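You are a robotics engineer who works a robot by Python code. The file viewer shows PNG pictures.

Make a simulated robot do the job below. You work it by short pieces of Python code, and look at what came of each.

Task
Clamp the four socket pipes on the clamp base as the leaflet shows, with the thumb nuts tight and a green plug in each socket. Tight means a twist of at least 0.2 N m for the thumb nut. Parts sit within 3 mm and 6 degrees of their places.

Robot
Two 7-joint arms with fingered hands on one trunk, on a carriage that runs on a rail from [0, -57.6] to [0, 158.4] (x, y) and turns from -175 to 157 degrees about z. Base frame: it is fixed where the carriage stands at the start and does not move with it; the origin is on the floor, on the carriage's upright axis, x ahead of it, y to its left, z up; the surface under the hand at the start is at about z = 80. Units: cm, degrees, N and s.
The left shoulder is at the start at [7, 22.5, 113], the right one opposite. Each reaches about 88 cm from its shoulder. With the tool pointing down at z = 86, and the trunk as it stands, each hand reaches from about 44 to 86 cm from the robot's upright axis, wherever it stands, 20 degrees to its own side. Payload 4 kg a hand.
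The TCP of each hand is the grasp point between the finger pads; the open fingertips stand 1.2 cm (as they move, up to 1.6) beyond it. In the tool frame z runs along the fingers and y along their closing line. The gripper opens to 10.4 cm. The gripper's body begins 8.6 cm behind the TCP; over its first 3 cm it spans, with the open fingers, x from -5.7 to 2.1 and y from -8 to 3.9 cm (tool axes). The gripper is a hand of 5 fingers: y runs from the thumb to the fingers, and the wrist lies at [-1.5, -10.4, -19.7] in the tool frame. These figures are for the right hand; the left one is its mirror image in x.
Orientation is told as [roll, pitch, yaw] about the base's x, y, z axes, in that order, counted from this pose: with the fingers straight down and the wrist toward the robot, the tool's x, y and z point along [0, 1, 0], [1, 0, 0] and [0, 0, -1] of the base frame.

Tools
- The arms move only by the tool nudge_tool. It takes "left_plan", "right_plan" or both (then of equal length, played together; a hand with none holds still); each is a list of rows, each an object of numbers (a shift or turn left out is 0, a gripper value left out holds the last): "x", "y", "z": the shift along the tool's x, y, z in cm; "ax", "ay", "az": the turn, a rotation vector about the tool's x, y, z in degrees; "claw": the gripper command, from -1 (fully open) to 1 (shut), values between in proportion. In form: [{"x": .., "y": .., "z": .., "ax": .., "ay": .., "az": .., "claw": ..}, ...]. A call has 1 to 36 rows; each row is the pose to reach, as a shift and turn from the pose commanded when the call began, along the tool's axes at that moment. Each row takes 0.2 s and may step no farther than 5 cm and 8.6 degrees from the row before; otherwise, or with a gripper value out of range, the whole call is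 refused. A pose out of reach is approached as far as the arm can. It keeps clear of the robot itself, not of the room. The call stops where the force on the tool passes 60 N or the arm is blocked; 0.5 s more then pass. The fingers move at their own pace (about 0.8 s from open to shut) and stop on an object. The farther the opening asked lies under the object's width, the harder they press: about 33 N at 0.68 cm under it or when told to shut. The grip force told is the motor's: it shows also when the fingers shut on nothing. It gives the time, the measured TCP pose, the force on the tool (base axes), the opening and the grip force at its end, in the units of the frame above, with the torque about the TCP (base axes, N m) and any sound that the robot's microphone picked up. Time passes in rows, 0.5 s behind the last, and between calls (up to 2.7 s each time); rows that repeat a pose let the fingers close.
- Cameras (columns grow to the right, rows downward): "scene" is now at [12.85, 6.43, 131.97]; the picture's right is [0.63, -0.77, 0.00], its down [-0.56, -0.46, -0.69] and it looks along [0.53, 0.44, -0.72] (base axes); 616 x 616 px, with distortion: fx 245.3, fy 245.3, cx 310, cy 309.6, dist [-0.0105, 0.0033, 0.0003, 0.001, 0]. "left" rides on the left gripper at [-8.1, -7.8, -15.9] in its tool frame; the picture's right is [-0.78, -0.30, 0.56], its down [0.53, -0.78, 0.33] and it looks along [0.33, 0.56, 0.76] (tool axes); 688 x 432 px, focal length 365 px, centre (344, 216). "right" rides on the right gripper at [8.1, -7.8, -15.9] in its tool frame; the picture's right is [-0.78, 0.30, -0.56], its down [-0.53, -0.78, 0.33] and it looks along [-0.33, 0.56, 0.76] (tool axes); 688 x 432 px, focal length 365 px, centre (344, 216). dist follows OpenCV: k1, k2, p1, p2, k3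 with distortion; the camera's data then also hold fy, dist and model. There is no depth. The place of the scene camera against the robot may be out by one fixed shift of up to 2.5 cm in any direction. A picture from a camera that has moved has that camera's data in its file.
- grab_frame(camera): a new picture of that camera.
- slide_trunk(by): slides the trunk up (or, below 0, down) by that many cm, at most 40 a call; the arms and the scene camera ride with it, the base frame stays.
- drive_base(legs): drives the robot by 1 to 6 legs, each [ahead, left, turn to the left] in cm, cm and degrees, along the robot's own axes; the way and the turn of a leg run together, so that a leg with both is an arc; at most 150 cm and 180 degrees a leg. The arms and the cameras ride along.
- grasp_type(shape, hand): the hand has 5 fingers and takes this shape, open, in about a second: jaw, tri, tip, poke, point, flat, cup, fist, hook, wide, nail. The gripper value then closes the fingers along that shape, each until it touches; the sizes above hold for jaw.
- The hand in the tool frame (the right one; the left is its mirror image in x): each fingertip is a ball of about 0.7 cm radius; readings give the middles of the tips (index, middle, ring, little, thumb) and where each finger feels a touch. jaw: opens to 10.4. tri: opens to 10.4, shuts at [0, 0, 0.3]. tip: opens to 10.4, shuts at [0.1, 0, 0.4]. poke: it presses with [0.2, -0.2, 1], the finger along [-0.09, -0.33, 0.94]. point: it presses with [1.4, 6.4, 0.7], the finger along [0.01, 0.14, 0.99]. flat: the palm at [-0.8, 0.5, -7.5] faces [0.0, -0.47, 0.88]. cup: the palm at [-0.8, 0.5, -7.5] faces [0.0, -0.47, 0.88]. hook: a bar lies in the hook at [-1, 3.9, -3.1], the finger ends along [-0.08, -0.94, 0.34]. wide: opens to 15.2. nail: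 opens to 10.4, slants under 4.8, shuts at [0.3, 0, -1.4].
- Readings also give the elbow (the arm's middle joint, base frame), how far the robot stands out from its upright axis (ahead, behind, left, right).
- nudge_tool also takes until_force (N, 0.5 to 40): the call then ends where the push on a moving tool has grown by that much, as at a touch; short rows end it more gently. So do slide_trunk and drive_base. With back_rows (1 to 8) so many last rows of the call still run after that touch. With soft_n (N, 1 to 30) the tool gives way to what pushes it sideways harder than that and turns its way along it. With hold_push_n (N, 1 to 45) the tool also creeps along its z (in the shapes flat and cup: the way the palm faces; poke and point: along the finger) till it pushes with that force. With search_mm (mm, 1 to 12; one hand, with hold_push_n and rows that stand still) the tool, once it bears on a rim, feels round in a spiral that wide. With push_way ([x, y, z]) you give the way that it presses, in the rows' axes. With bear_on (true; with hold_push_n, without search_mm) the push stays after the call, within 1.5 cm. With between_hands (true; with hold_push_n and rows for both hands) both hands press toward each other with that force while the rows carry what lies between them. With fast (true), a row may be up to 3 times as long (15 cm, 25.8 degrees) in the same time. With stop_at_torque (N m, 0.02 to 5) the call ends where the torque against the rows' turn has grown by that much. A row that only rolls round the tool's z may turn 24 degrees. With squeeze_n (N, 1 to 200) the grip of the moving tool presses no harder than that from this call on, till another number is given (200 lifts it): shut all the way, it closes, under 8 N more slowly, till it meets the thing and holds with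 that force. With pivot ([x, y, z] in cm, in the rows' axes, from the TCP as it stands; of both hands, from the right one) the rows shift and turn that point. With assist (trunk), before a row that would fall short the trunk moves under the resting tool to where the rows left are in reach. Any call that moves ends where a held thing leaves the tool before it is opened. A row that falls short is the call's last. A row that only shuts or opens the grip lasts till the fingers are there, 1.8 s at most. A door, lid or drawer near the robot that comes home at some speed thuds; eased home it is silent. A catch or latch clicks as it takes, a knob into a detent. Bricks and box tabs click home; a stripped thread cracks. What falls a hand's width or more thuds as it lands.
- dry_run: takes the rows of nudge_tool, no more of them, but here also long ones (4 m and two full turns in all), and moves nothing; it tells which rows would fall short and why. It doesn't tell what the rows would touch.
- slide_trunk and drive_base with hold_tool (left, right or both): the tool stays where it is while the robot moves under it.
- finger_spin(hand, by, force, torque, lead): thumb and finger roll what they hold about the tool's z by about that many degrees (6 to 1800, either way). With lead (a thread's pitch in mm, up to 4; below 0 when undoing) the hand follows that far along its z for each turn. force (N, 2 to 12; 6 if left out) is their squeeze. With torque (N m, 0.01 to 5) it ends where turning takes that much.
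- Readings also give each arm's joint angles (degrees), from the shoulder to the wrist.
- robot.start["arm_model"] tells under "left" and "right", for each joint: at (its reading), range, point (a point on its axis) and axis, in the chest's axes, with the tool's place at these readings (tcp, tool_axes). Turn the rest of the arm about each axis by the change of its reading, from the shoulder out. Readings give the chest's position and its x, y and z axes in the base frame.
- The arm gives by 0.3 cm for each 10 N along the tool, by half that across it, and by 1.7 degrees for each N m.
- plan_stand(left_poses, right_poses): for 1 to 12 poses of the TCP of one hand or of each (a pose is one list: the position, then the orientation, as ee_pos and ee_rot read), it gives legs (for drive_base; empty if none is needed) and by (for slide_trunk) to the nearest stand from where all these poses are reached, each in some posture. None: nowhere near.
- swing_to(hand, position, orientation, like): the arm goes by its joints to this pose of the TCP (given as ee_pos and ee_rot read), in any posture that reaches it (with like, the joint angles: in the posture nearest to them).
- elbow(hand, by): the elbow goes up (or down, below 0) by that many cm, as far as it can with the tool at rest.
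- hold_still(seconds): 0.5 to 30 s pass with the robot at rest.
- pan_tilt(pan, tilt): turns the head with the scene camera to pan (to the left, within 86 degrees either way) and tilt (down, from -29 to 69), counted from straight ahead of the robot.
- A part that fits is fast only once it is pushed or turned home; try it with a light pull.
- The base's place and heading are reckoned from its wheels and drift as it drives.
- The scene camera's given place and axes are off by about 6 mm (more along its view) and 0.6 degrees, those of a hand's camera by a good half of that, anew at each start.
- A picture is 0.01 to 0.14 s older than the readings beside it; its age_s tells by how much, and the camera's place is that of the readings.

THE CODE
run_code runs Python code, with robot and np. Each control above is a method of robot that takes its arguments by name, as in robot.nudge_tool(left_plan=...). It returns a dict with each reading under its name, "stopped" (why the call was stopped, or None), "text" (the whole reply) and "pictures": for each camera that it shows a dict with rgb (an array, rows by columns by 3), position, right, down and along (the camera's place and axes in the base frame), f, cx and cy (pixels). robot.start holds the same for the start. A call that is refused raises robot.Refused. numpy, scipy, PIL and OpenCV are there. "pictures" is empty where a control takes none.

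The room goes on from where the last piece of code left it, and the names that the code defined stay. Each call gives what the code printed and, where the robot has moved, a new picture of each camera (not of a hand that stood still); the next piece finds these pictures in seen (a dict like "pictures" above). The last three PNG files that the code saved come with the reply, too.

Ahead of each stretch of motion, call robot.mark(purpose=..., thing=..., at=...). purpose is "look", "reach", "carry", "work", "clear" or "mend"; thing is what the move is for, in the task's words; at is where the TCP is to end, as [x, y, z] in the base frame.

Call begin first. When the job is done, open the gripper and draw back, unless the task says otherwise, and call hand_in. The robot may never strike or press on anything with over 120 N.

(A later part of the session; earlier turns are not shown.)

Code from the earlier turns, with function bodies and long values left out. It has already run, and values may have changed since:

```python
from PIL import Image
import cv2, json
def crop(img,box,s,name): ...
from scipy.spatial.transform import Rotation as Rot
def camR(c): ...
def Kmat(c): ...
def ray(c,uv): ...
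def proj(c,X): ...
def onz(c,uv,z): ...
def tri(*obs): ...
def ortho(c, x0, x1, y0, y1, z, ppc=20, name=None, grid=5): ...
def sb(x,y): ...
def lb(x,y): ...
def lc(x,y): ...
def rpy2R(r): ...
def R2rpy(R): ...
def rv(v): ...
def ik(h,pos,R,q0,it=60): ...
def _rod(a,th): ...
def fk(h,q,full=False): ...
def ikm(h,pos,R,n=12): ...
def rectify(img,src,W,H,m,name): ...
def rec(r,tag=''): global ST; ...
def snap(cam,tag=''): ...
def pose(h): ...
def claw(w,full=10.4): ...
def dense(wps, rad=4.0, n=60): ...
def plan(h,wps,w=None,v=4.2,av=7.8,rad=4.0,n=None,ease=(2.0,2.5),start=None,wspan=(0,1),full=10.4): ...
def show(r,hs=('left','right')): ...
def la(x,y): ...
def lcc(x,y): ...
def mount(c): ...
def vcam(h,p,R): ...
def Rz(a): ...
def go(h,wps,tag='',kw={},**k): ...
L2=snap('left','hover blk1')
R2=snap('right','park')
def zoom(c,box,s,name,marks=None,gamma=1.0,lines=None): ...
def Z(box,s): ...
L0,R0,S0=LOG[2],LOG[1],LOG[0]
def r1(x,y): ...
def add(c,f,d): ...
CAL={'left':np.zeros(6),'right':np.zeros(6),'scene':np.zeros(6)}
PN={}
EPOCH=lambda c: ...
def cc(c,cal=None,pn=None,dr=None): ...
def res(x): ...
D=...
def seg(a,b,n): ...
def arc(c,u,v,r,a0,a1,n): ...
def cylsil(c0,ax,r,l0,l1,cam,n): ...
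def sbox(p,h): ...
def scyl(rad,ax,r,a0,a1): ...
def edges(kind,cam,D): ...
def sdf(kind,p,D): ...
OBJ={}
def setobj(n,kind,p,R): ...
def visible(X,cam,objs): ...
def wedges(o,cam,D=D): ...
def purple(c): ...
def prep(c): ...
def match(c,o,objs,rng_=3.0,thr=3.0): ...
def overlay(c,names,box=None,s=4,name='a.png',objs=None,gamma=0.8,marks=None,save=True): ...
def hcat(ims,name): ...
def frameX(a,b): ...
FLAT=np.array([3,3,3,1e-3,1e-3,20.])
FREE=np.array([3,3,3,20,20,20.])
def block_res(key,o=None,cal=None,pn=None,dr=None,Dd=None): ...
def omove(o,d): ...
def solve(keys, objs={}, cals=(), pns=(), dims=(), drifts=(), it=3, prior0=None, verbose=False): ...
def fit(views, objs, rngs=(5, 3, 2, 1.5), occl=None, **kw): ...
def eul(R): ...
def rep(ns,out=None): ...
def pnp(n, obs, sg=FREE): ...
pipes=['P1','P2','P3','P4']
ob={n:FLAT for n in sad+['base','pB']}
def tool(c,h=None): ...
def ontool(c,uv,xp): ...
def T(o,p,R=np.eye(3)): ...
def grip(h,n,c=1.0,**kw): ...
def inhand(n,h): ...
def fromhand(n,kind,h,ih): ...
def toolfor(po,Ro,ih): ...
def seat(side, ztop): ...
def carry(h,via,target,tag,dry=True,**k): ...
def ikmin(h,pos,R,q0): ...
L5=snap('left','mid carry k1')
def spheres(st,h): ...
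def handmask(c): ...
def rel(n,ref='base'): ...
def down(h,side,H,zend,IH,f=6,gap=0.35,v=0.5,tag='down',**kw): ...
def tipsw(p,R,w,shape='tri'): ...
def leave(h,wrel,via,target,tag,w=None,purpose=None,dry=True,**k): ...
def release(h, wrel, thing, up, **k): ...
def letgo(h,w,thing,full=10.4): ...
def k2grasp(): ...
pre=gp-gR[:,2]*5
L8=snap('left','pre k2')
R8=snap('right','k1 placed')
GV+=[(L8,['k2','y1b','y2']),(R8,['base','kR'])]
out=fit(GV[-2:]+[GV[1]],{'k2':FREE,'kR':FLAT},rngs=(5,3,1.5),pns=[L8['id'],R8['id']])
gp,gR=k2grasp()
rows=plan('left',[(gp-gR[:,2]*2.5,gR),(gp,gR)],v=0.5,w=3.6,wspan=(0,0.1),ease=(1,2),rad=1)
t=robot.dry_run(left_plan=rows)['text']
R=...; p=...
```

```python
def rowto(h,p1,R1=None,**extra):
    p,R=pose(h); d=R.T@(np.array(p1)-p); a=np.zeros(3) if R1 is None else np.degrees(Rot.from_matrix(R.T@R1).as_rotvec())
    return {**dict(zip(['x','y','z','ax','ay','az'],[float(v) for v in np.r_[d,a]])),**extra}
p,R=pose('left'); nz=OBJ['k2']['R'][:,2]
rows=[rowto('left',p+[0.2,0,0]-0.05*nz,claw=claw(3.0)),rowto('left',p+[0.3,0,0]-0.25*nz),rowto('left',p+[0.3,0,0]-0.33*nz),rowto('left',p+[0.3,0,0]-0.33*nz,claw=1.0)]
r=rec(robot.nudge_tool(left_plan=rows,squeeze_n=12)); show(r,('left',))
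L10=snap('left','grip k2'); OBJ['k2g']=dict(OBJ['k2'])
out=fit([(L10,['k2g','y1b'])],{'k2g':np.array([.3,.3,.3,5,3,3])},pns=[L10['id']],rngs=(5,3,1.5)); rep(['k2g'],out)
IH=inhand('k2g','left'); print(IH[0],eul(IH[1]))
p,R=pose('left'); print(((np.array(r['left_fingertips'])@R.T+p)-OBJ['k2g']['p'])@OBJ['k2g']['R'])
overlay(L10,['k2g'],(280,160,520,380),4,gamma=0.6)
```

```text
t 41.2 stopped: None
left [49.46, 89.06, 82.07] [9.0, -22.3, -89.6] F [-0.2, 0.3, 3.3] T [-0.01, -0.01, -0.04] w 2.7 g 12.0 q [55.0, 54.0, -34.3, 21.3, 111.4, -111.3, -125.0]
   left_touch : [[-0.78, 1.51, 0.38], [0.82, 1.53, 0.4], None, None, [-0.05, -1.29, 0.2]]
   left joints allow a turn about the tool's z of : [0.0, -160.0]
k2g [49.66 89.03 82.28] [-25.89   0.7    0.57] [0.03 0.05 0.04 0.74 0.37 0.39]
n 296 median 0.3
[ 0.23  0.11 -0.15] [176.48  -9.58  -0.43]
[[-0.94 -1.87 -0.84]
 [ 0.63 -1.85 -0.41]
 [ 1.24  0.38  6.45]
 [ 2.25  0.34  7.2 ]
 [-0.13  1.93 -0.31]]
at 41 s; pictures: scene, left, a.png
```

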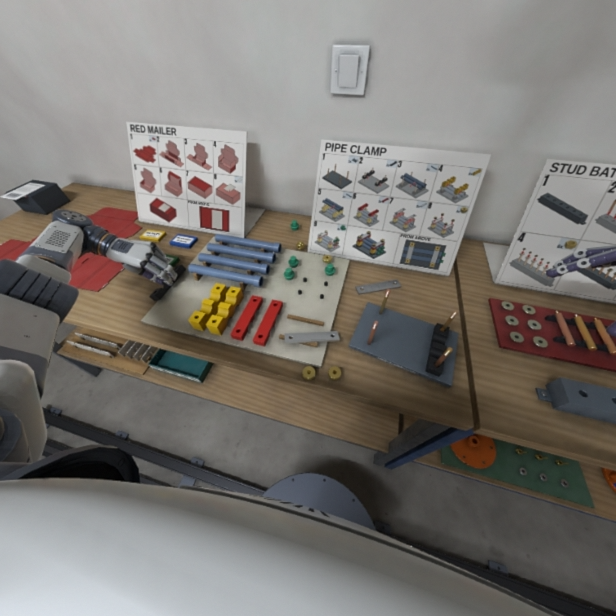

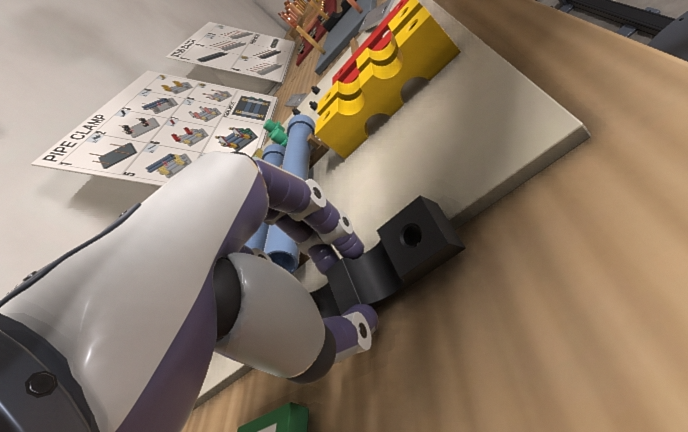

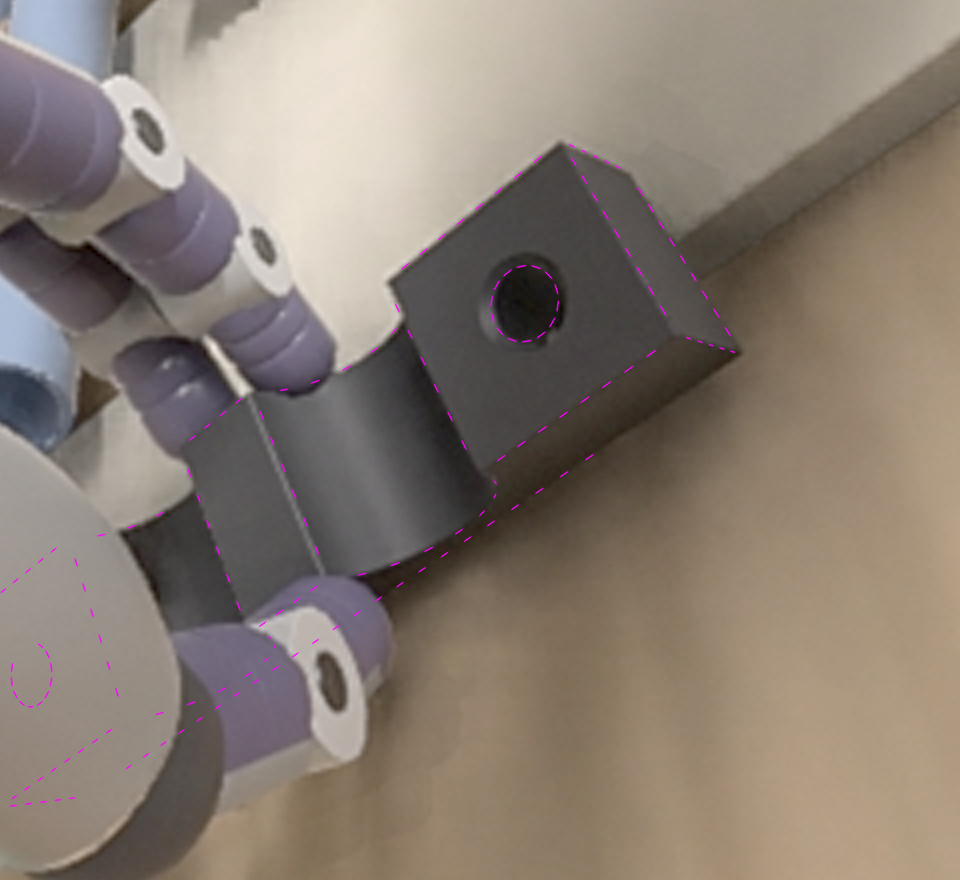

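```python
def hover_fit(tag,n,kind,IH,h='left',extra=[],sg=np.array([.3,.3,.3,4,3,3]),rngs=(5,3,1.5),boxes=None):
    a=snap('left',tag); b=snap('right',tag); fromhand(n,kind,h,IH)
    v=[(a,['base',n]+extra),(b,['base',n]+extra)]
    out=fit(v,{n:sg},pns=[a['id'],b['id']],rngs=rngs); rep([n],out); print('rel',rel(n),PN[a['id']],PN[b['id']])
    hcat([overlay(a,[n,'base'],(290,150,530,390),3.2,save=False,gamma=0.7),overlay(b,[n,'base'],(20,70,270,310),3.2,save=False,gamma=0.7)],'a.png')
    return a,b
tp,tR=toolfor(*seat(1,D['SH']+D['Hk']+0.7),IH); p,R=pose('left')
robot.mark(purpose='carry',thing='black saddle',at=toolfor(*seat(1,D['Hk']),IH)[0].tolist())
r=carry('left',[(p+[0,0,8],R),([48,62,94],Rz(5)@tR),(tp+[0,3.5,2.5],tR)],(tp,tR),'hover',rad=[0,4,10,3.5,0],ease=(4,4))
a,b=hover_fit('hover k2','k2h','k',IH,extra=['kR'])
```

```text
20 rows t 45.6 stopped: None
left [48.96, 32.01, 91.87] [9.9, 3.7, -100.9] F [-0.6, 0.1, -0.8] T [0.01, 0.01, 0.01] w 2.69 g 11.8 q [62.1, 19.7, -56.6, 101.1, 76.9, -82.8, -34.8]
   left_touch : [[-0.79, 1.52, 0.54], [0.89, 1.54, 0.32], None, None, [0.0, -1.25, 0.27]]
   left joints allow a turn about the tool's z of : [150.0, -100.0]
k2h [49.26 31.84 91.91] [ 1.89 -3.56 -9.55] [0.01 0.02 0.02 0.53 0.21 0.18]
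n 879 median 0.23
rel (array([-0.1 ,  6.95, 10.57]), array([ 1.89, -3.56,  0.72])) [-0.09 -0.1  -0.09 -0.04  0.1  -0.1 ] [ 0.02 -0.   -0.01  0.01  0.   -0.03]
at 46 s; pictures: scene, left, a.png
```

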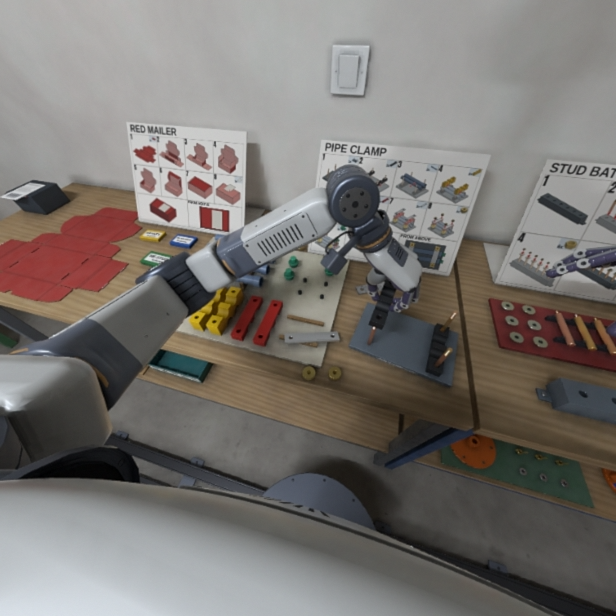

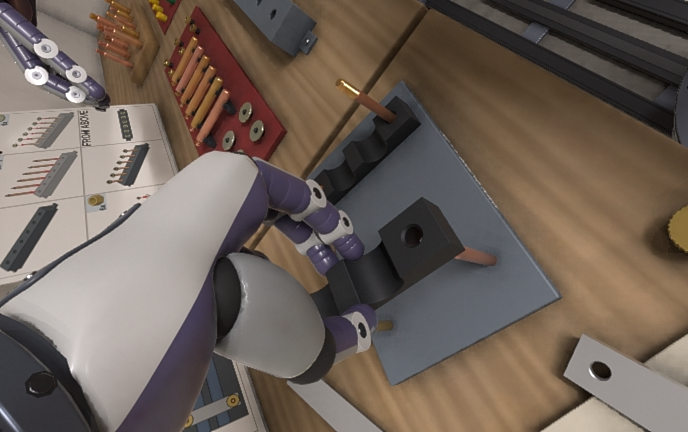

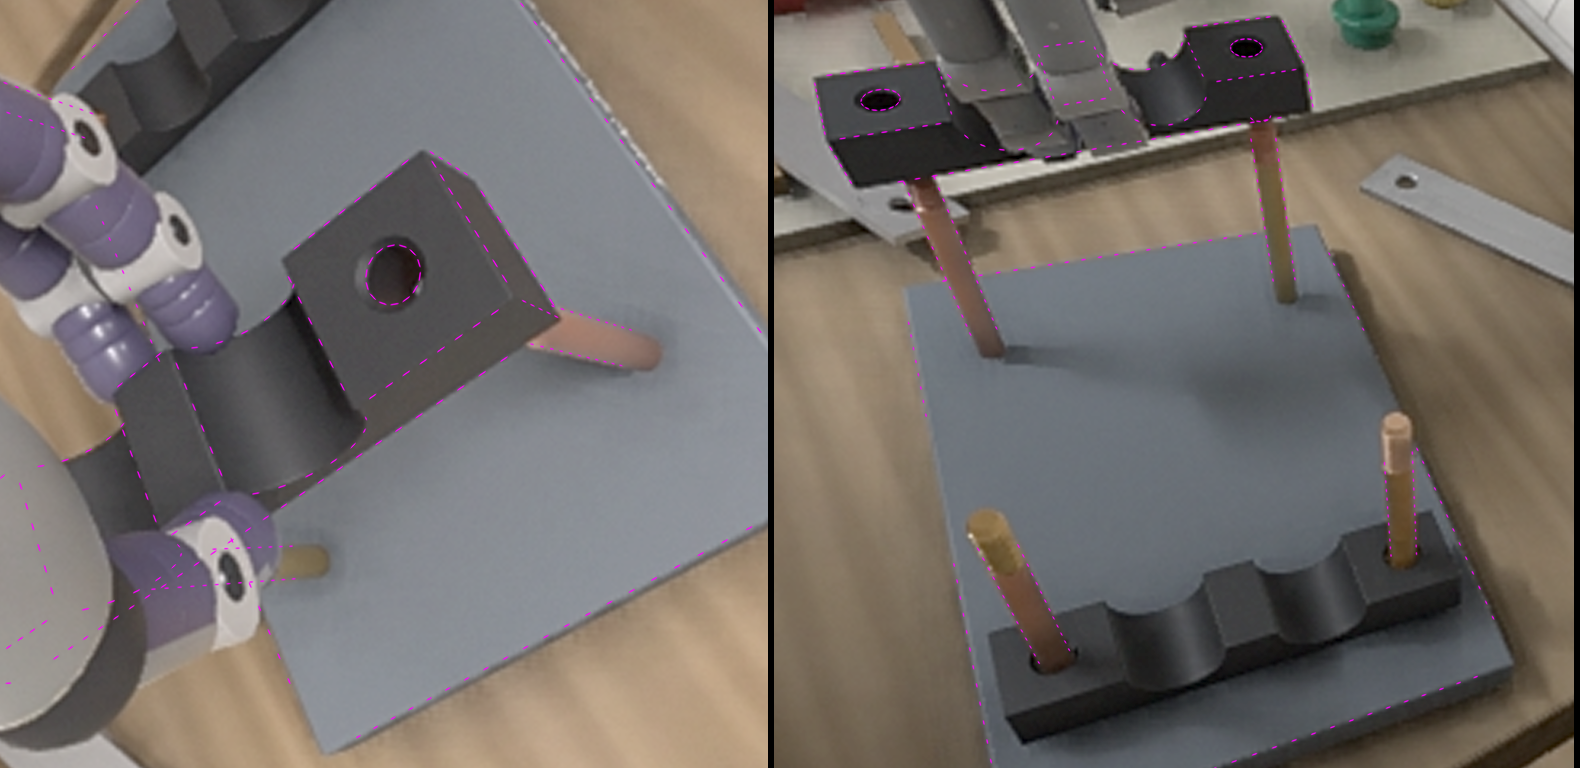

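```python
_edges0=edges if '_edges0' not in globals() else _edges0
def edges(kind,cam,D):
    X,Tt,g=_edges0(kind,cam,D)
    if kind=='base':
        a_=D['BW']/2;b_=D['BL']/2;z=-D['BT'];E=[]
        for s in(1,-1): E+=[seg([s*a_,-b_,z],[s*a_,b_,z],20),seg([-a_,s*b_,z],[a_,s*b_,z],16)]
        X=np.vstack([X]+[e[0] for e in E]);Tt=np.vstack([Tt]+[e[1] for e in E]); g=np.r_[g,np.full(len(X)-len(g),99)]
    return X,Tt,g
PN.pop(a['id']);PN.pop(b['id'])
GV+=[(a,['base','k2h','kR']),(b,['base','k2h','kR'])]; ob['k2h']=np.array([.3,.3,.3,4,3,3])
out=fit(GV,ob,rngs=(2.5,1.5),cals=('left','right'),pns=[c['id'] for c,_ in GV],drifts=(0,),dims=('BT','BL','BW','Hk','SW'))
rep(['base','k2h','kR'],out); print(CAL,{k:v for k,v in PN.items() if k>9},{k:round(float(D[k]),2) for k in('BT','BL','BW','Hk','SW')}); print(rel('k2h'))
hcat([overlay(a,['k2h','base','kR'],(330,70,570,390),3,save=False,gamma=0.7),overlay(b,['k2h','base'],(20,70,270,345),3.2,save=False,gamma=0.7)],'a.png')
```

```text
base [48.13 24.91 81.41] [  0.     0.   -10.29] [0.05 0.04 0.08 0.   0.   0.06]
k2h [49.25 31.81 91.97] [ 1.81 -3.64 -9.44] [0.05 0.05 0.08 0.59 0.23 0.21]
kR [46.88 18.06 83.2 ] [  0.     0.   -10.05] [0.05 0.05 0.08 0.   0.   0.13]
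n 7670 median 0.2
{'left': array([-0.03, -0.21, -0.09, -0.02,  0.27,  0.24]), 'right': array([-0.02, -0.26, -0.04, -0.2 ,  0.03,  0.  ]), 'scene': array([0., 0., 0., 0., 0., 0.])} {10: array([ 0.01,  0.03, -0.01,  0.03,  0.02,  0.03]), 11: array([ 0.02, -0.04,  0.02,  0.02, -0.01, -0.03]), 12: array([ 0.01, -0.04, -0.03, -0.03, -0.05, -0.02]), 13: array([ 0.01, -0.01,  0.03,  0.03,  0.  , -0.02]), 16: array([-0.05,  0.06,  0.04,  0.01,  0.01, -0.04]), 17: array([ 0.  ,  0.01, -0.  ,  0.01, -0.01, -0.  ]), 19: array([-0.03,  0.02,  0.  ,  0.03,  0.  , -0.06]), 20: array([-0.04, -0.02,  0.01, -0.05,  0.06, -0.1 ]), 21: array([ 0.  , -0.  , -0.  , -0.  , -0.01,  0.  ])} {'BT': 1.07, 'BL': 21.96, 'BW': 14.0, 'Hk': 1.71, 'SW': 2.79}
(array([-0.13,  6.99, 10.56]), array([ 1.81, -3.64,  0.85]))
at 46 s; pictures: a.png
```

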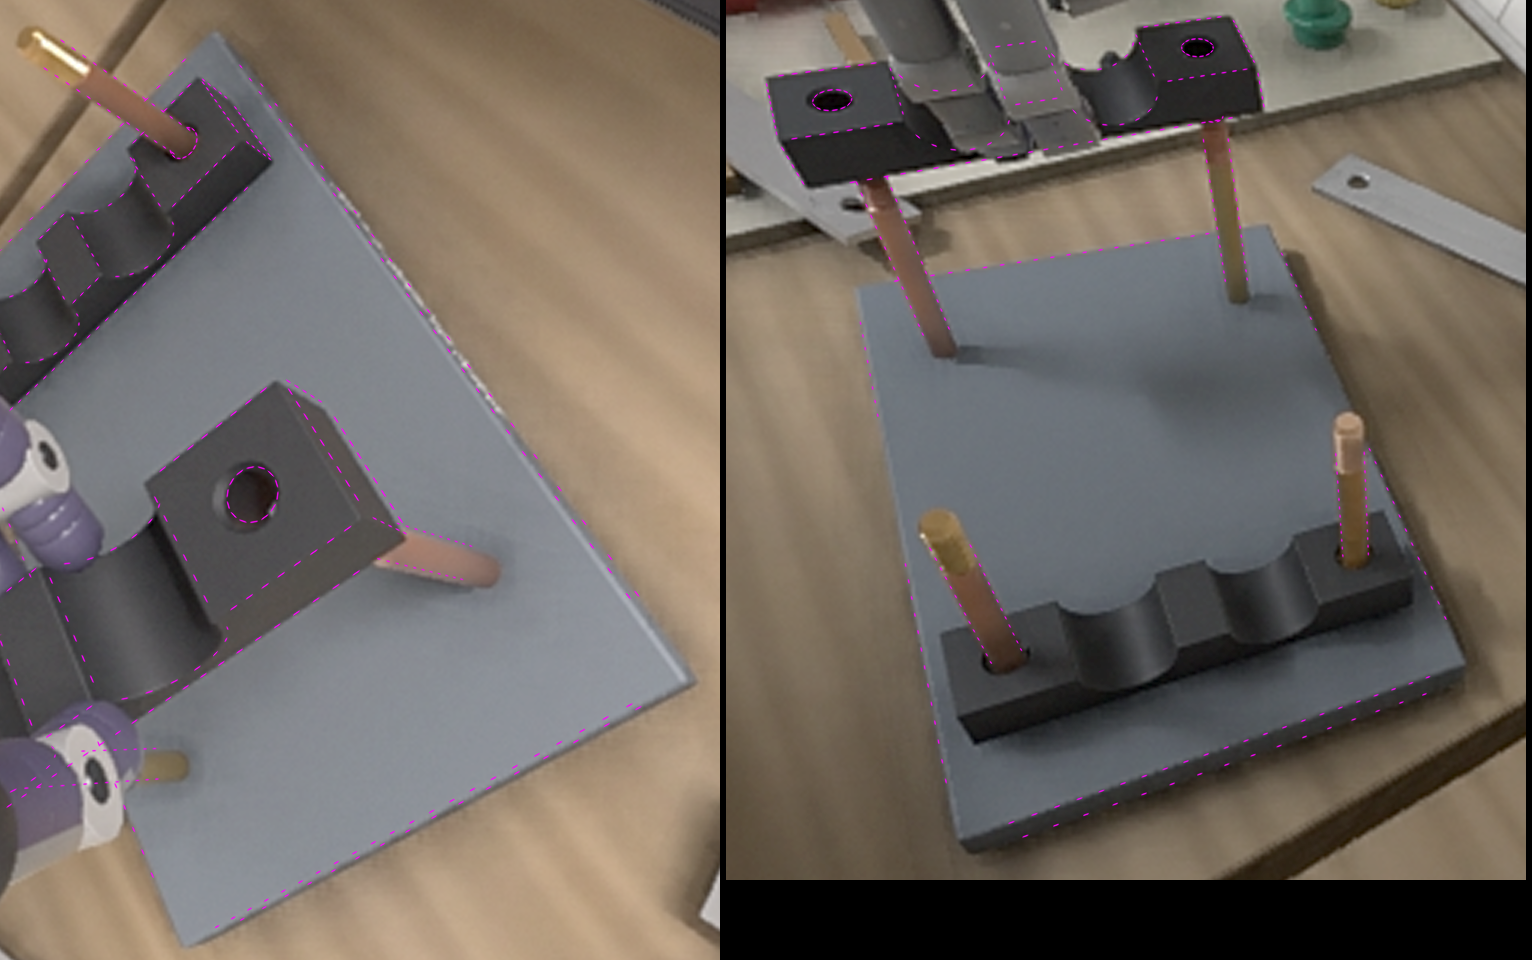

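```python
IH=inhand('k2h','left')
r=down('left',1,D['Hk'],D['Hk']-0.05,IH,gap=0.3)
```

```text
21 rows; target [49.08 32.   82.99] [   6.31    1.79 -101.98]
t 50.3 stopped: None
left [48.94, 31.9, 83.15] [6.4, 1.7, -102.1] F [-0.1, 0.9, 3.7] T [-0.01, 0.02, 0.0] w 2.4 g 11.9 q [53.9, 20.0, -59.1, 95.2, 75.5, -76.5, -43.2]
   left_touch : [[-0.53, 1.63, 0.66], [0.93, 1.4, 0.34], None, None, [-0.05, -1.41, 0.35]]
   left joints allow a turn about the tool's z of : [150.0, -130.0]
at 50 s; pictures: scene, left
```

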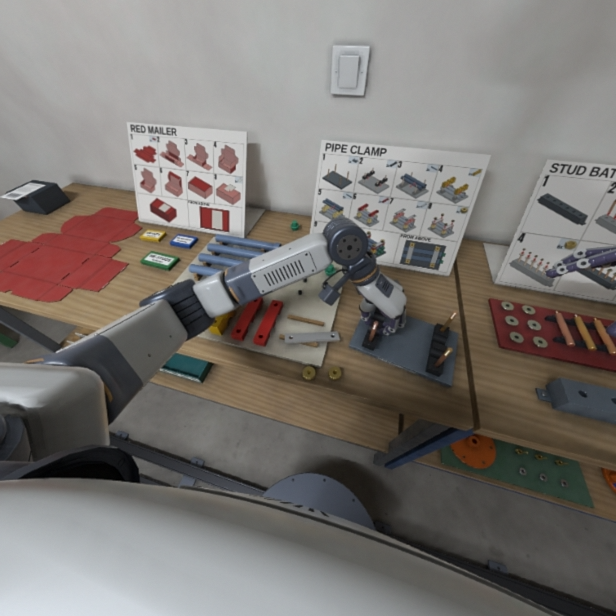

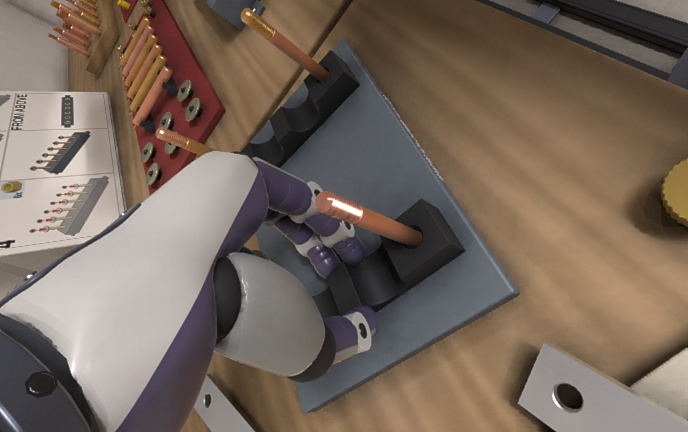

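```python
setobj('kL','k',*seat(1,D['Hk']))
src=np.array([[309,421],[681,650],[587,807],[227,603]])/4-0.5
# 3D corners of the drawing from two views
c2=np.array([[343,105],[404,139],[381,186],[325,135]])
zoom(R2,(300,80,430,200),8,'a.png')
zoom(L2,(90,60,180,130),10,'b.png')
```

```text
at 50 s; pictures: a.png, b.png
```

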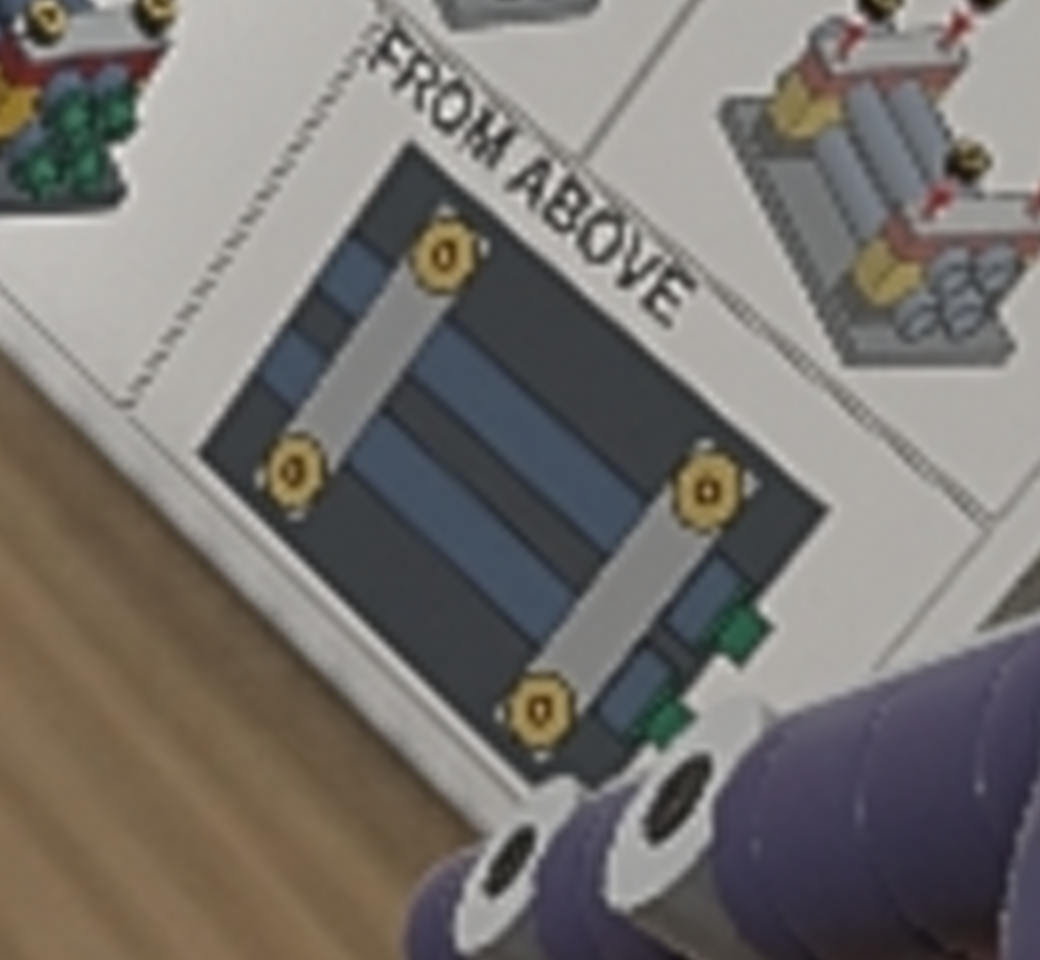

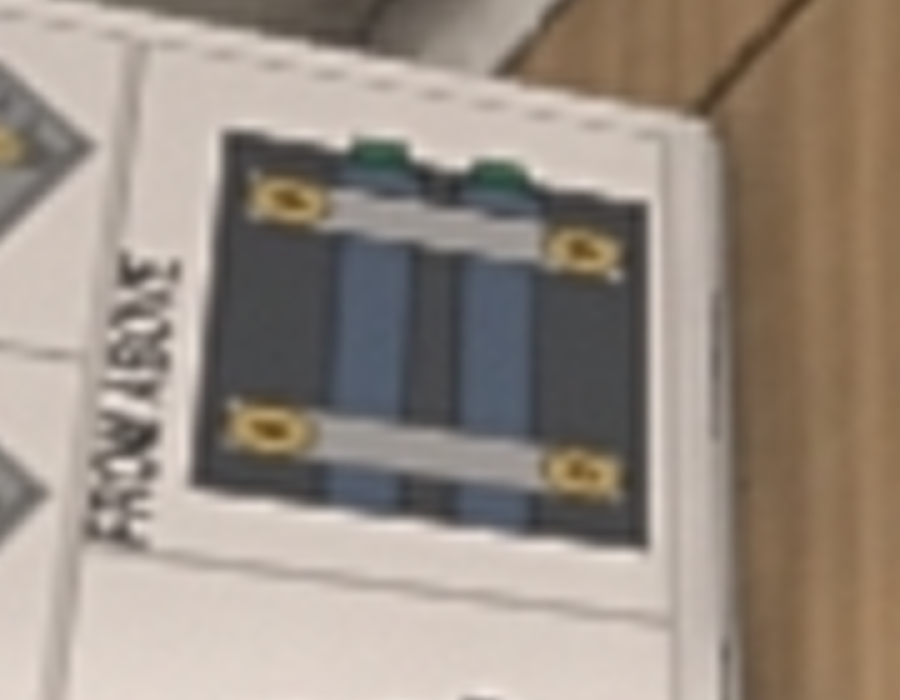

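```python
dst=np.float32([[350,260],[1050,260],[1050,741],[350,741]])
z8=Z((300,80),8)
srcs=[(R0,np.float32([np.array(q)/4-0.5 for q in [(368,493),(604,636),(537,748),(309,617)]])),(R2,np.float32([z8(444,256),z8(707,491),z8(540,710),z8(294,472)]))]
ims=[cv2.warpPerspective(c['rgb'],cv2.getPerspectiveTransform(s,dst),(1400,1000),flags=cv2.INTER_CUBIC) for c,s in srcs]
for im in ims:
    pr=np.r_[im[370:435],im[570:635]].astype(float).mean(0); bg=im[170:200].astype(float).mean(0)
    print('left',[(round((x-700)/50,1),int(pr[x,2]-pr[x,0]),int(pr[x].mean()),int(bg[x].mean())) for x in range(130,185,5)])
    print('right',[(round((x-700)/50,1),int(pr[x,2]-pr[x,0]),int(pr[x,1]-pr[x,0]),int(pr[x].mean())) for x in range(1105,1320,5)])
Image.fromarray(np.vstack([i[250:760] for i in ims])).save('a.png')
```

```text
left [(-11.4, -6, 194, 177), (-11.3, -5, 198, 179), (-11.2, -2, 185, 165), (-11.1, 1, 147, 128), (-11.0, 6, 102, 89), (-10.9, 13, 72, 60), (-10.8, 19, 71, 52), (-10.7, 25, 84, 55), (-10.6, 28, 91, 59), (-10.5, 30, 91, 60), (-10.4, 31, 91, 60)]
right [(8.1, 2, 0, 149), (8.2, 3, 1, 146), (8.3, 5, 2, 122), (8.4, 8, 4, 86), (8.5, 12, 5, 58), (8.6, 16, 6, 53), (8.7, 20, 8, 66), (8.8, 23, 9, 81), (8.9, 26, 10, 90), (9.0, 28, 11, 91), (9.1, 29, 12, 90), (9.2, 30, 12, 89), (9.3, 30, 12, 89), (9.4, 30, 12, 89), (9.5, 30, 12, 89), (9.6, 30, 12, 89), (9.7, 30, 13, 90), (9.8, 29, 13, 90), (9.9, 27, 14, 87), (10.0, 26, 17, 79), (10.1, 24, 20, 68), (10.2, 22, 24, 61), (10.3, 21, 28, 63), (10.4, 20, 31, 62), (10.5, 20, 35, 54), (10.6, 21, 38, 52), (10.7, 23, 41, 63), (10.8, 24, 44, 75), (10.9, 25, 46, 78), (11.0, 26, 47, 76), (11.1, 26, 48, 73), (11.2, 26, 48, 72), (11.3, 26, 47, 73), (11.4, 24, 46, 73), (11.5, 23, 43, 74), (11.6, 20, 39, 71), (11.7, 17, 33, 63), (11.8, 12, 26, 57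), (11.9, 7, 18, 68), (12.0, 2, 10, 105), (12.1, 0, 5, 152), (12.2, -3, 1, 184), (12.3, -5, -1, 195)]
left [(-11.4, -4, 187, 186), (-11.3, -2, 177, 175), (-11.2, 0, 155, 153), (-11.1, 3, 126, 124), (-11.0, 7, 97, 93), (-10.9, 10, 77, 68), (-10.8, 14, 68, 54), (-10.7, 17, 68, 50), (-10.6, 21, 73, 52), (-10.5, 23, 77, 56), (-10.4, 25, 80, 59)]
right [(8.1, 1, 1, 136), (8.2, 2, 1, 126), (8.3, 4, 2, 104), (8.4, 7, 3, 78), (8.5, 10, 4, 58), (8.6, 12, 5, 52), (8.7, 15, 7, 59), (8.8, 18, 8, 70), (8.9, 21, 9, 78), (9.0, 22, 10, 82), (9.1, 24, 10, 82), (9.2, 25, 11, 81), (9.3, 26, 12, 81), (9.4, 26, 12, 81), (9.5, 26, 12, 81), (9.6, 26, 12, 82), (9.7, 25, 12, 82), (9.8, 24, 13, 81), (9.9, 23, 14, 77), (10.0, 22, 17, 71), (10.1, 21, 19, 63), (10.2, 20, 22, 57), (10.3, 19, 25, 54), (10.4, 19, 28, 51), (10.5, 19, 31, 48), (10.6, 20, 34, 50), (10.7, 21, 37, 57), (10.8, 22, 40, 65), (10.9, 23, 41, 70), (11.0, 23, 43, 70), (11.1, 23, 43, 68), (11.2, 22, 42, 65), (11.3, 21, 40, 63), (11.4, 19, 38, 62), (11.5, 17, 34, 64), (11.6, 14, 29, 69), (11.7, 11, 24, 77), (11.8, 8, 18, 90), (11.9, 4, 13, 108), (12.0, 1, 8, 132), (12.1, 0, 4, 154), (12.2, -1, 2, 170), (12.3, -3, 0, 177)]
at 50 s; pictures: a.png
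```

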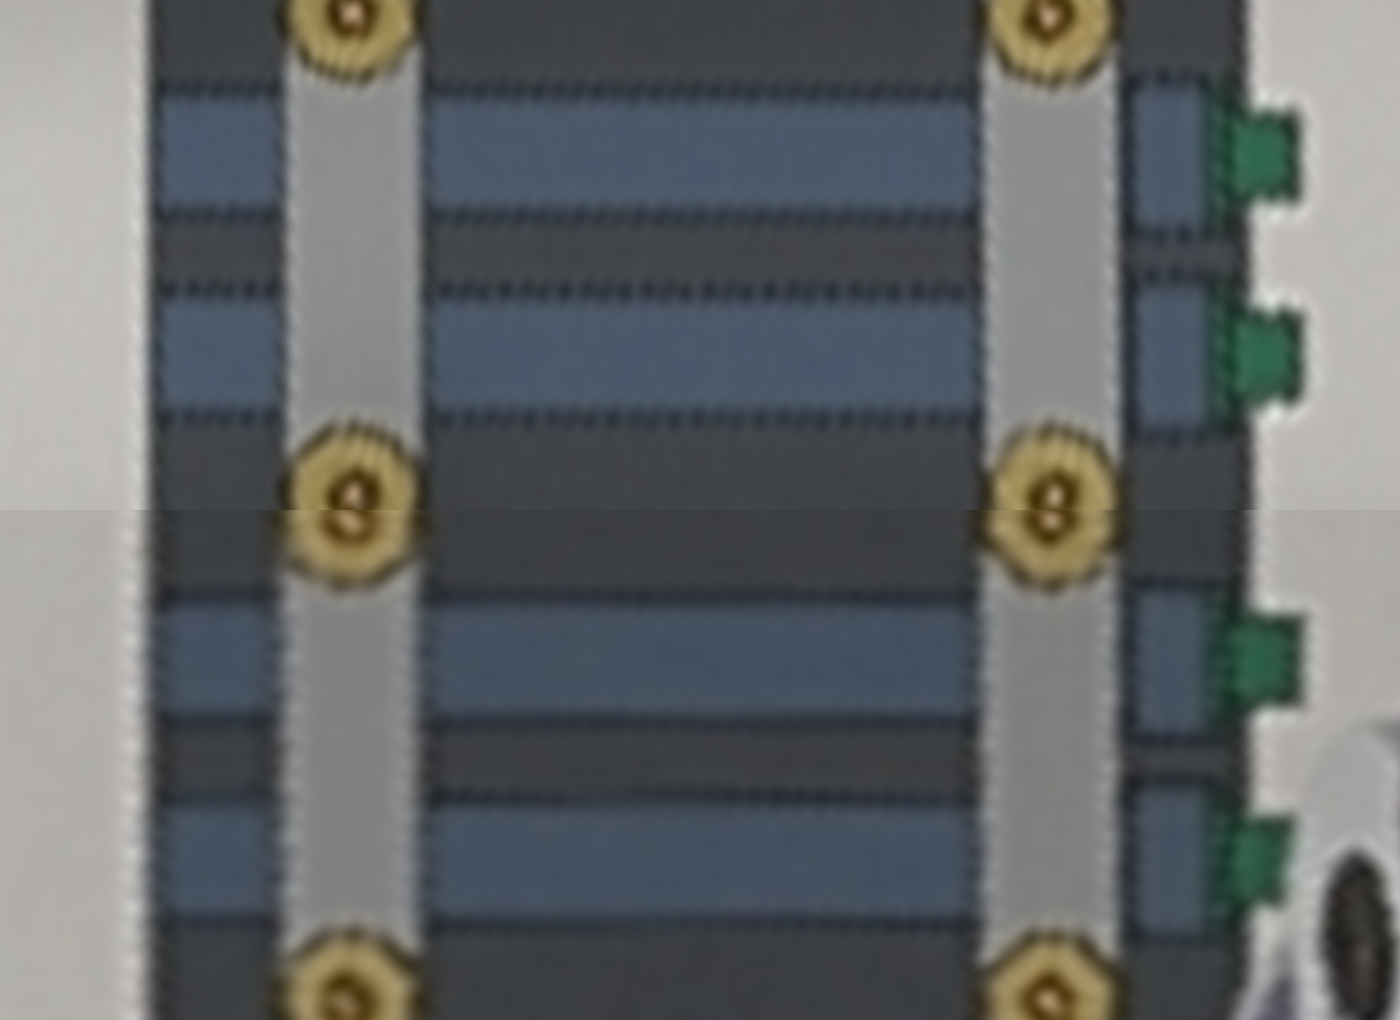

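```python
letgo('left',3.6,'black saddle')
RP=rpy2R([0,0,0])
def pipegrasp(n):
    o=OBJ[n]; return o['p']+o['R'][:,0]*8.35+[0,0,0.25], o['R']@Rz(-90)@RP
gp,gR=pipegrasp('P4'); print(gp,R2rpy(gR))
robot.mark(purpose='reach',thing='socket pipe',at=gp.tolist())
p,R=pose('left')
r=carry('left',[(p+[0,0.3,11.5],R),(gp+[-2,-3,11],gR)],(gp+[0,0,3.5],gR),'pre P4',rad=[0,3,7,0],ease=(4,4))
a=snap('left','pre P4'); b=snap('right','both black')
out=fit([(a,pipes),(b,['base','kR','kL']),GV[1]],{**{n:np.array([.3,.3,0.1,1e-3,1e-3,1]) for n in pipes},'kL':FLAT},pns=[a['id'],b['id']],rngs=(3,1.5)); rep(pipes+['kL'],out); print(rel('kL'),PN[a['id']])
overlay(a,pipes,(200,100,688,432),2.6,'a.png')
```

```text
t 53.1 stopped: None
left [49.02, 31.9, 83.23] [6.3, 1.8, -102.0] F [-0.4, 1.1, -0.2] T [0.01, 0.0, 0.03] w 3.73 g 0.1 q [54.0, 19.9, -59.1, 95.1, 75.4, -76.7, -43.0]
   left_mean force : [0.22, 0.18, 0.12]
   right_mean force : [0.01, -0.06, 0.06]
   left joints allow a turn about the tool's z of : [150.0, -130.0]
[70.02 72.72 83.3 ] [ 0.    0.   -0.01]
22 rows t 58.0 stopped: None
left [70.2, 72.61, 86.53] [0.0, 0.0, 0.1] F [0.4, 0.8, -0.3] T [-0.02, -0.01, -0.01] w 3.7 g 0.0 q [55.6, 43.1, -40.8, 71.7, 49.4, -67.2, 14.9]
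   left joints allow a turn about the tool's z of : [60.0, -110.0]
P1 [55.19 64.34 83.04] [ 0.   -0.   89.81] [0.05 0.02 0.07 0.   0.   0.17]
P2 [60.16 64.36 82.93] [ 0.   -0.   90.34] [0.03 0.02 0.05 0.   0.   0.18]
P3 [65.11 64.34 82.95] [-0.    0.   90.46] [0.03 0.01 0.05 0.   0.   0.12]
P4 [69.96 64.34 83.13] [ 0.   -0.   90.28] [0.04 0.02 0.04 0.   0.   0.13]
kL [49.45 31.86 83.16] [ 0.    0.   -9.44] [0.02 0.09 0.09 0.   0.   0.25]
n 2263 median 0.21
(array([0.06, 7.08, 1.75]), array([-0.  ,  0.  ,  0.86])) [ 0.02 -0.02 -0.01 -0.02 -0.02 -0.02]
at 58 s; pictures: scene, left, a.png
```

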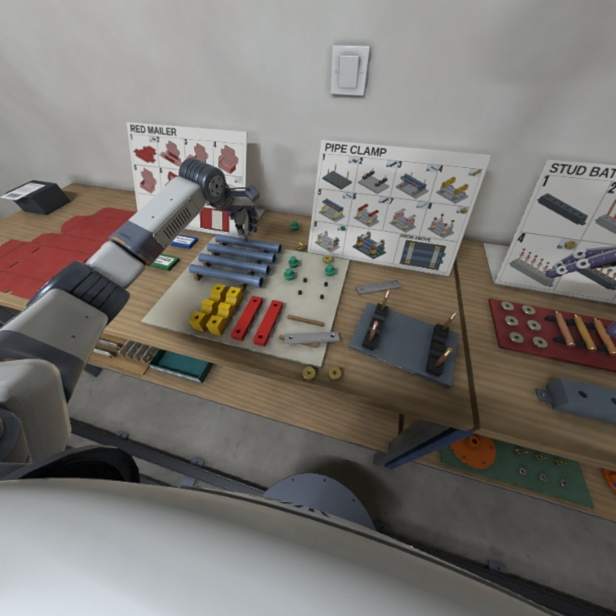

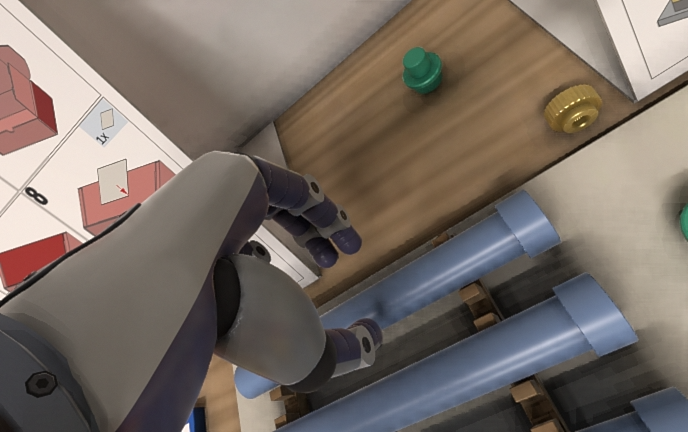

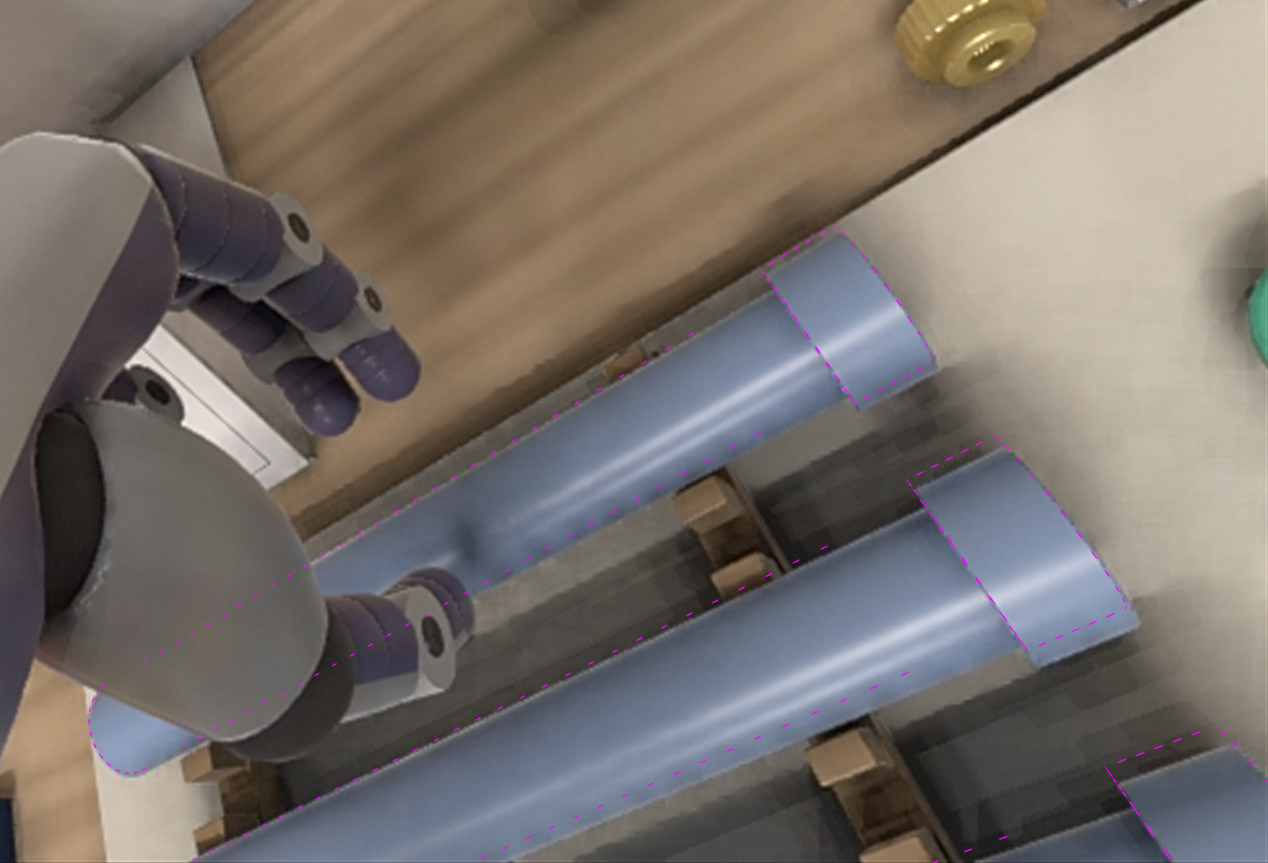

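```python
LP4=a; RB2=b
for i in range(4): setobj(f'P{i+1}','pipe',[54.95+4.96*i,64.35,83.0],Rz(90))
out=fit([(a,pipes),GV[1],(L8,pipes[:1]),(L5,pipes[:1])],{n:np.array([.3,.3,0.1,1e-3,1e-3,1]) for n in pipes},pns=[a['id']],rngs=(7,4,2,1.5),dims=('PR','KR','KL','PL')); rep(pipes,out); print({k:round(float(D[k]),2) for k in('PR','KR','KL','PL')},PN[a['id']])
overlay(a,pipes,(200,100,688,432),2.6,'a.png')
zoom(a,(380,20,660,160),5,'b.png')
```

```text
P1 [55.03 64.34 83.21] [ 0.    0.   89.88] [0.02 0.01 0.02 0.   0.   0.1 ]
P2 [60.   64.38 83.17] [-0.    0.   90.01] [0.03 0.02 0.05 0.   0.   0.17]
P3 [64.91 64.36 83.2 ] [ 0.    0.   89.92] [0.03 0.02 0.05 0.   0.   0.09]
P4 [69.85 64.36 83.16] [-0.   -0.   89.89] [0.04 0.02 0.04 0.   0.   0.1 ]
n 1818 median 0.2
{'PR': 1.26, 'KR': 1.59, 'KL': 1.55, 'PL': 21.25} [ 0.07 -0.01 -0.03 -0.02 -0.09  0.02]
at 58 s; pictures: a.png, b.png
```

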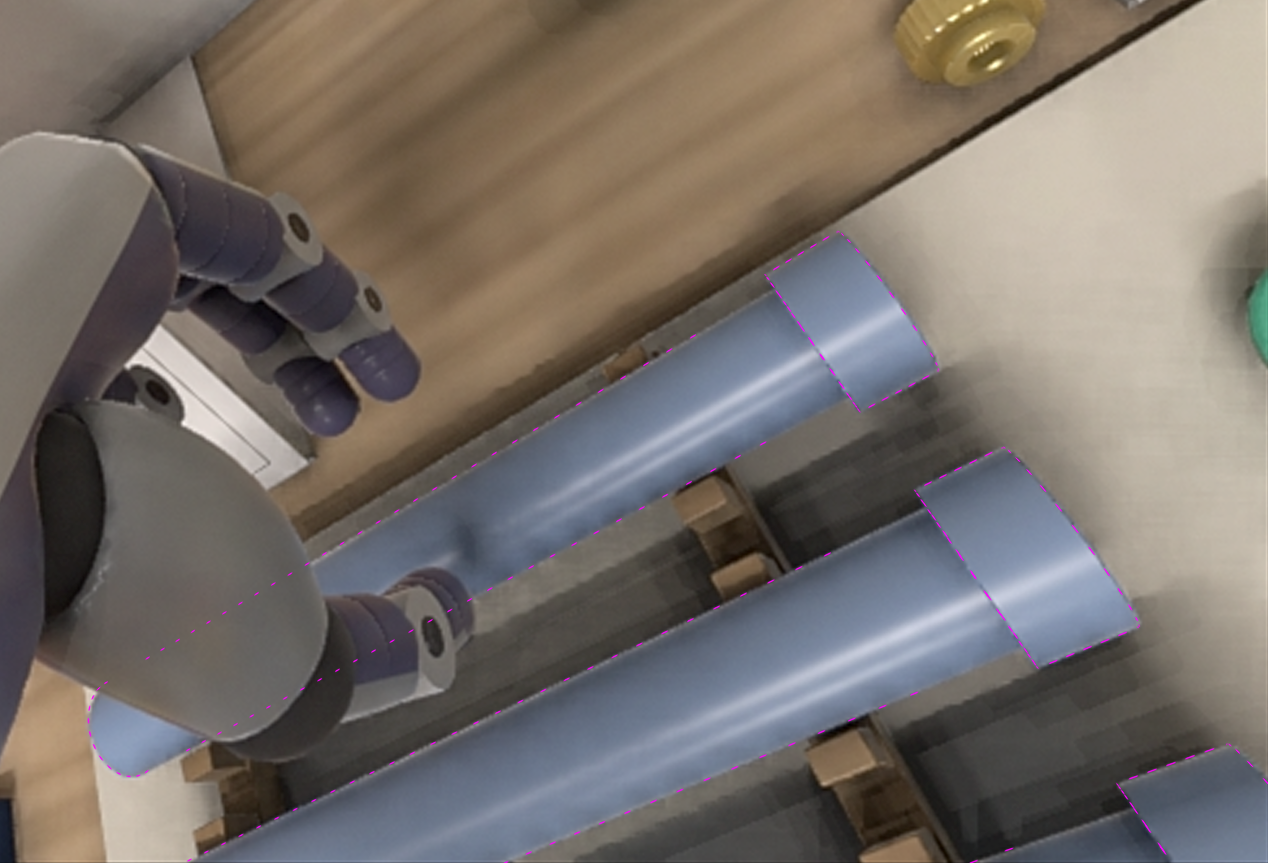

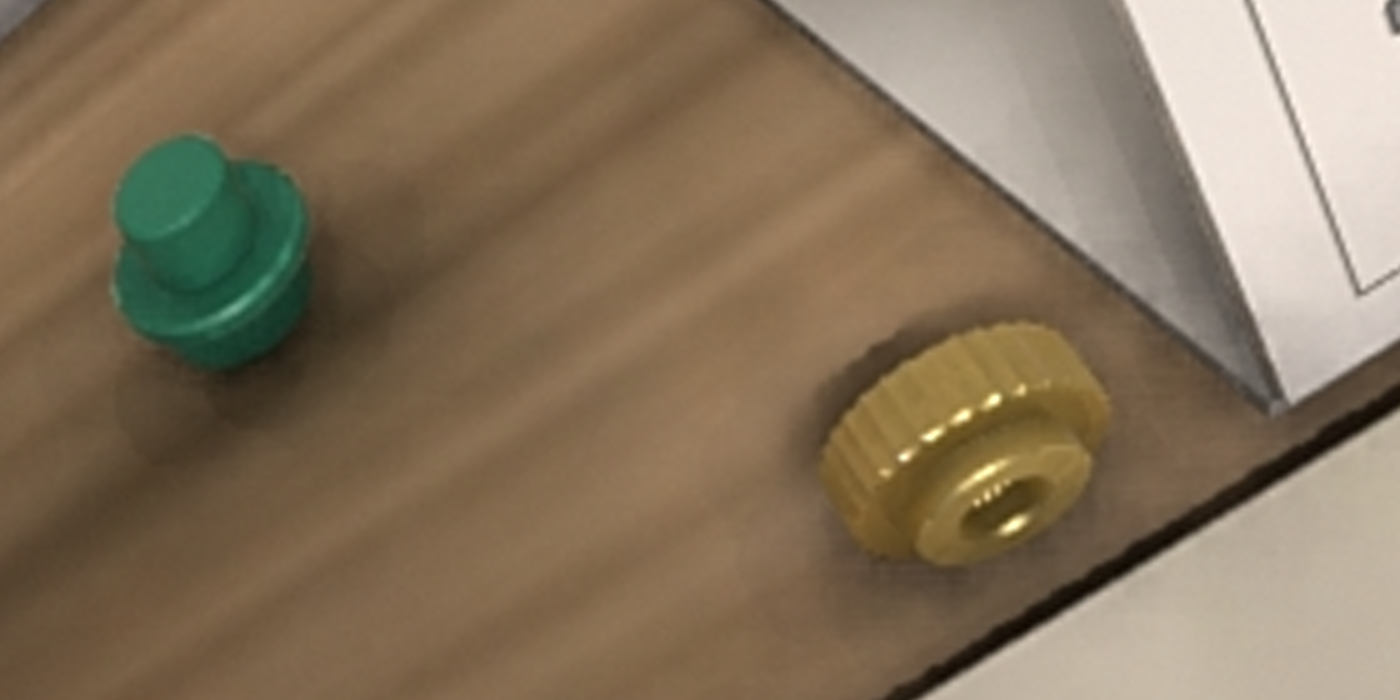

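```python
def descend_grip(h,gp,gR,n,w=None,v=1.4,tag='grip',c=1.0,full=10.4,mid=None):
    wps=[(gp,gR)] if mid is None else [mid,(gp,gR)]
    rows=plan(h,wps,v=v,av=4,ease=(1.5,2.5),rad=1)
    if w is not None:
        for row in rows: row['claw']=claw(w,full)
    last={k:v_ for k,v_ in rows[-1].items() if k!='claw'}
    rows+=[dict(last),{**last,'claw':c}]
    r=rec(robot.nudge_tool(**{h+'_plan':rows},squeeze_n=n),tag); print(len(rows),'rows',end=' '); show(r,(h,)); return r
def grip_fit(n,src,others,sg,h='left',rngs=(6,3,1.5),box=(200,100,688,432),s=2.2):
    a=snap(h,'grip '+n); OBJ[n]=dict(OBJ[src])
    out=fit([(a,[n]+others)],{n:np.array(sg)},pns=[a['id']],rngs=rngs); rep([n],out)
    IH=inhand(n,h); print('IH',IH[0],eul(IH[1])); overlay(a,[n]+others,box,s,'a.png'); return IH
gp,gR=pipegrasp('P4')
r=descend_grip('left',gp,gR,12,w=3.35)
IH=grip_fit('P4g','P4',['P3'],[.3,.3,.3,2,1e-3,2])
```

```text
6 rows t 60.3 stopped: None
left [69.88, 72.69, 83.17] [0.2, 0.1, -0.5] F [0.3, 0.3, -0.1] T [0.02, 0.01, 0.05] w 1.77 g 12.7 q [52.4, 43.0, -40.9, 71.1, 48.8, -63.6, 14.4]
   left_mean force : [0.33, -0.27, 0.0]
   left_touch : [[-0.86, 0.86, 0.32], [0.94, 0.86, 0.25], None, None, [-0.02, -1.55, 0.22]]
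   right_mean force : [-0.13, 0.18, -0.17]
   left joints allow a turn about the tool's z of : [60.0, -110.0]
P4g [69.67 64.37 83.29] [ 0.   -0.05 89.84] [0.04 0.01 0.08 0.27 0.   0.15]
n 166 median 0.32
IH [-8.32 -0.14 -0.15] [179.9   -0.15  -0.34]
at 60 s; pictures: scene, left, a.png
```

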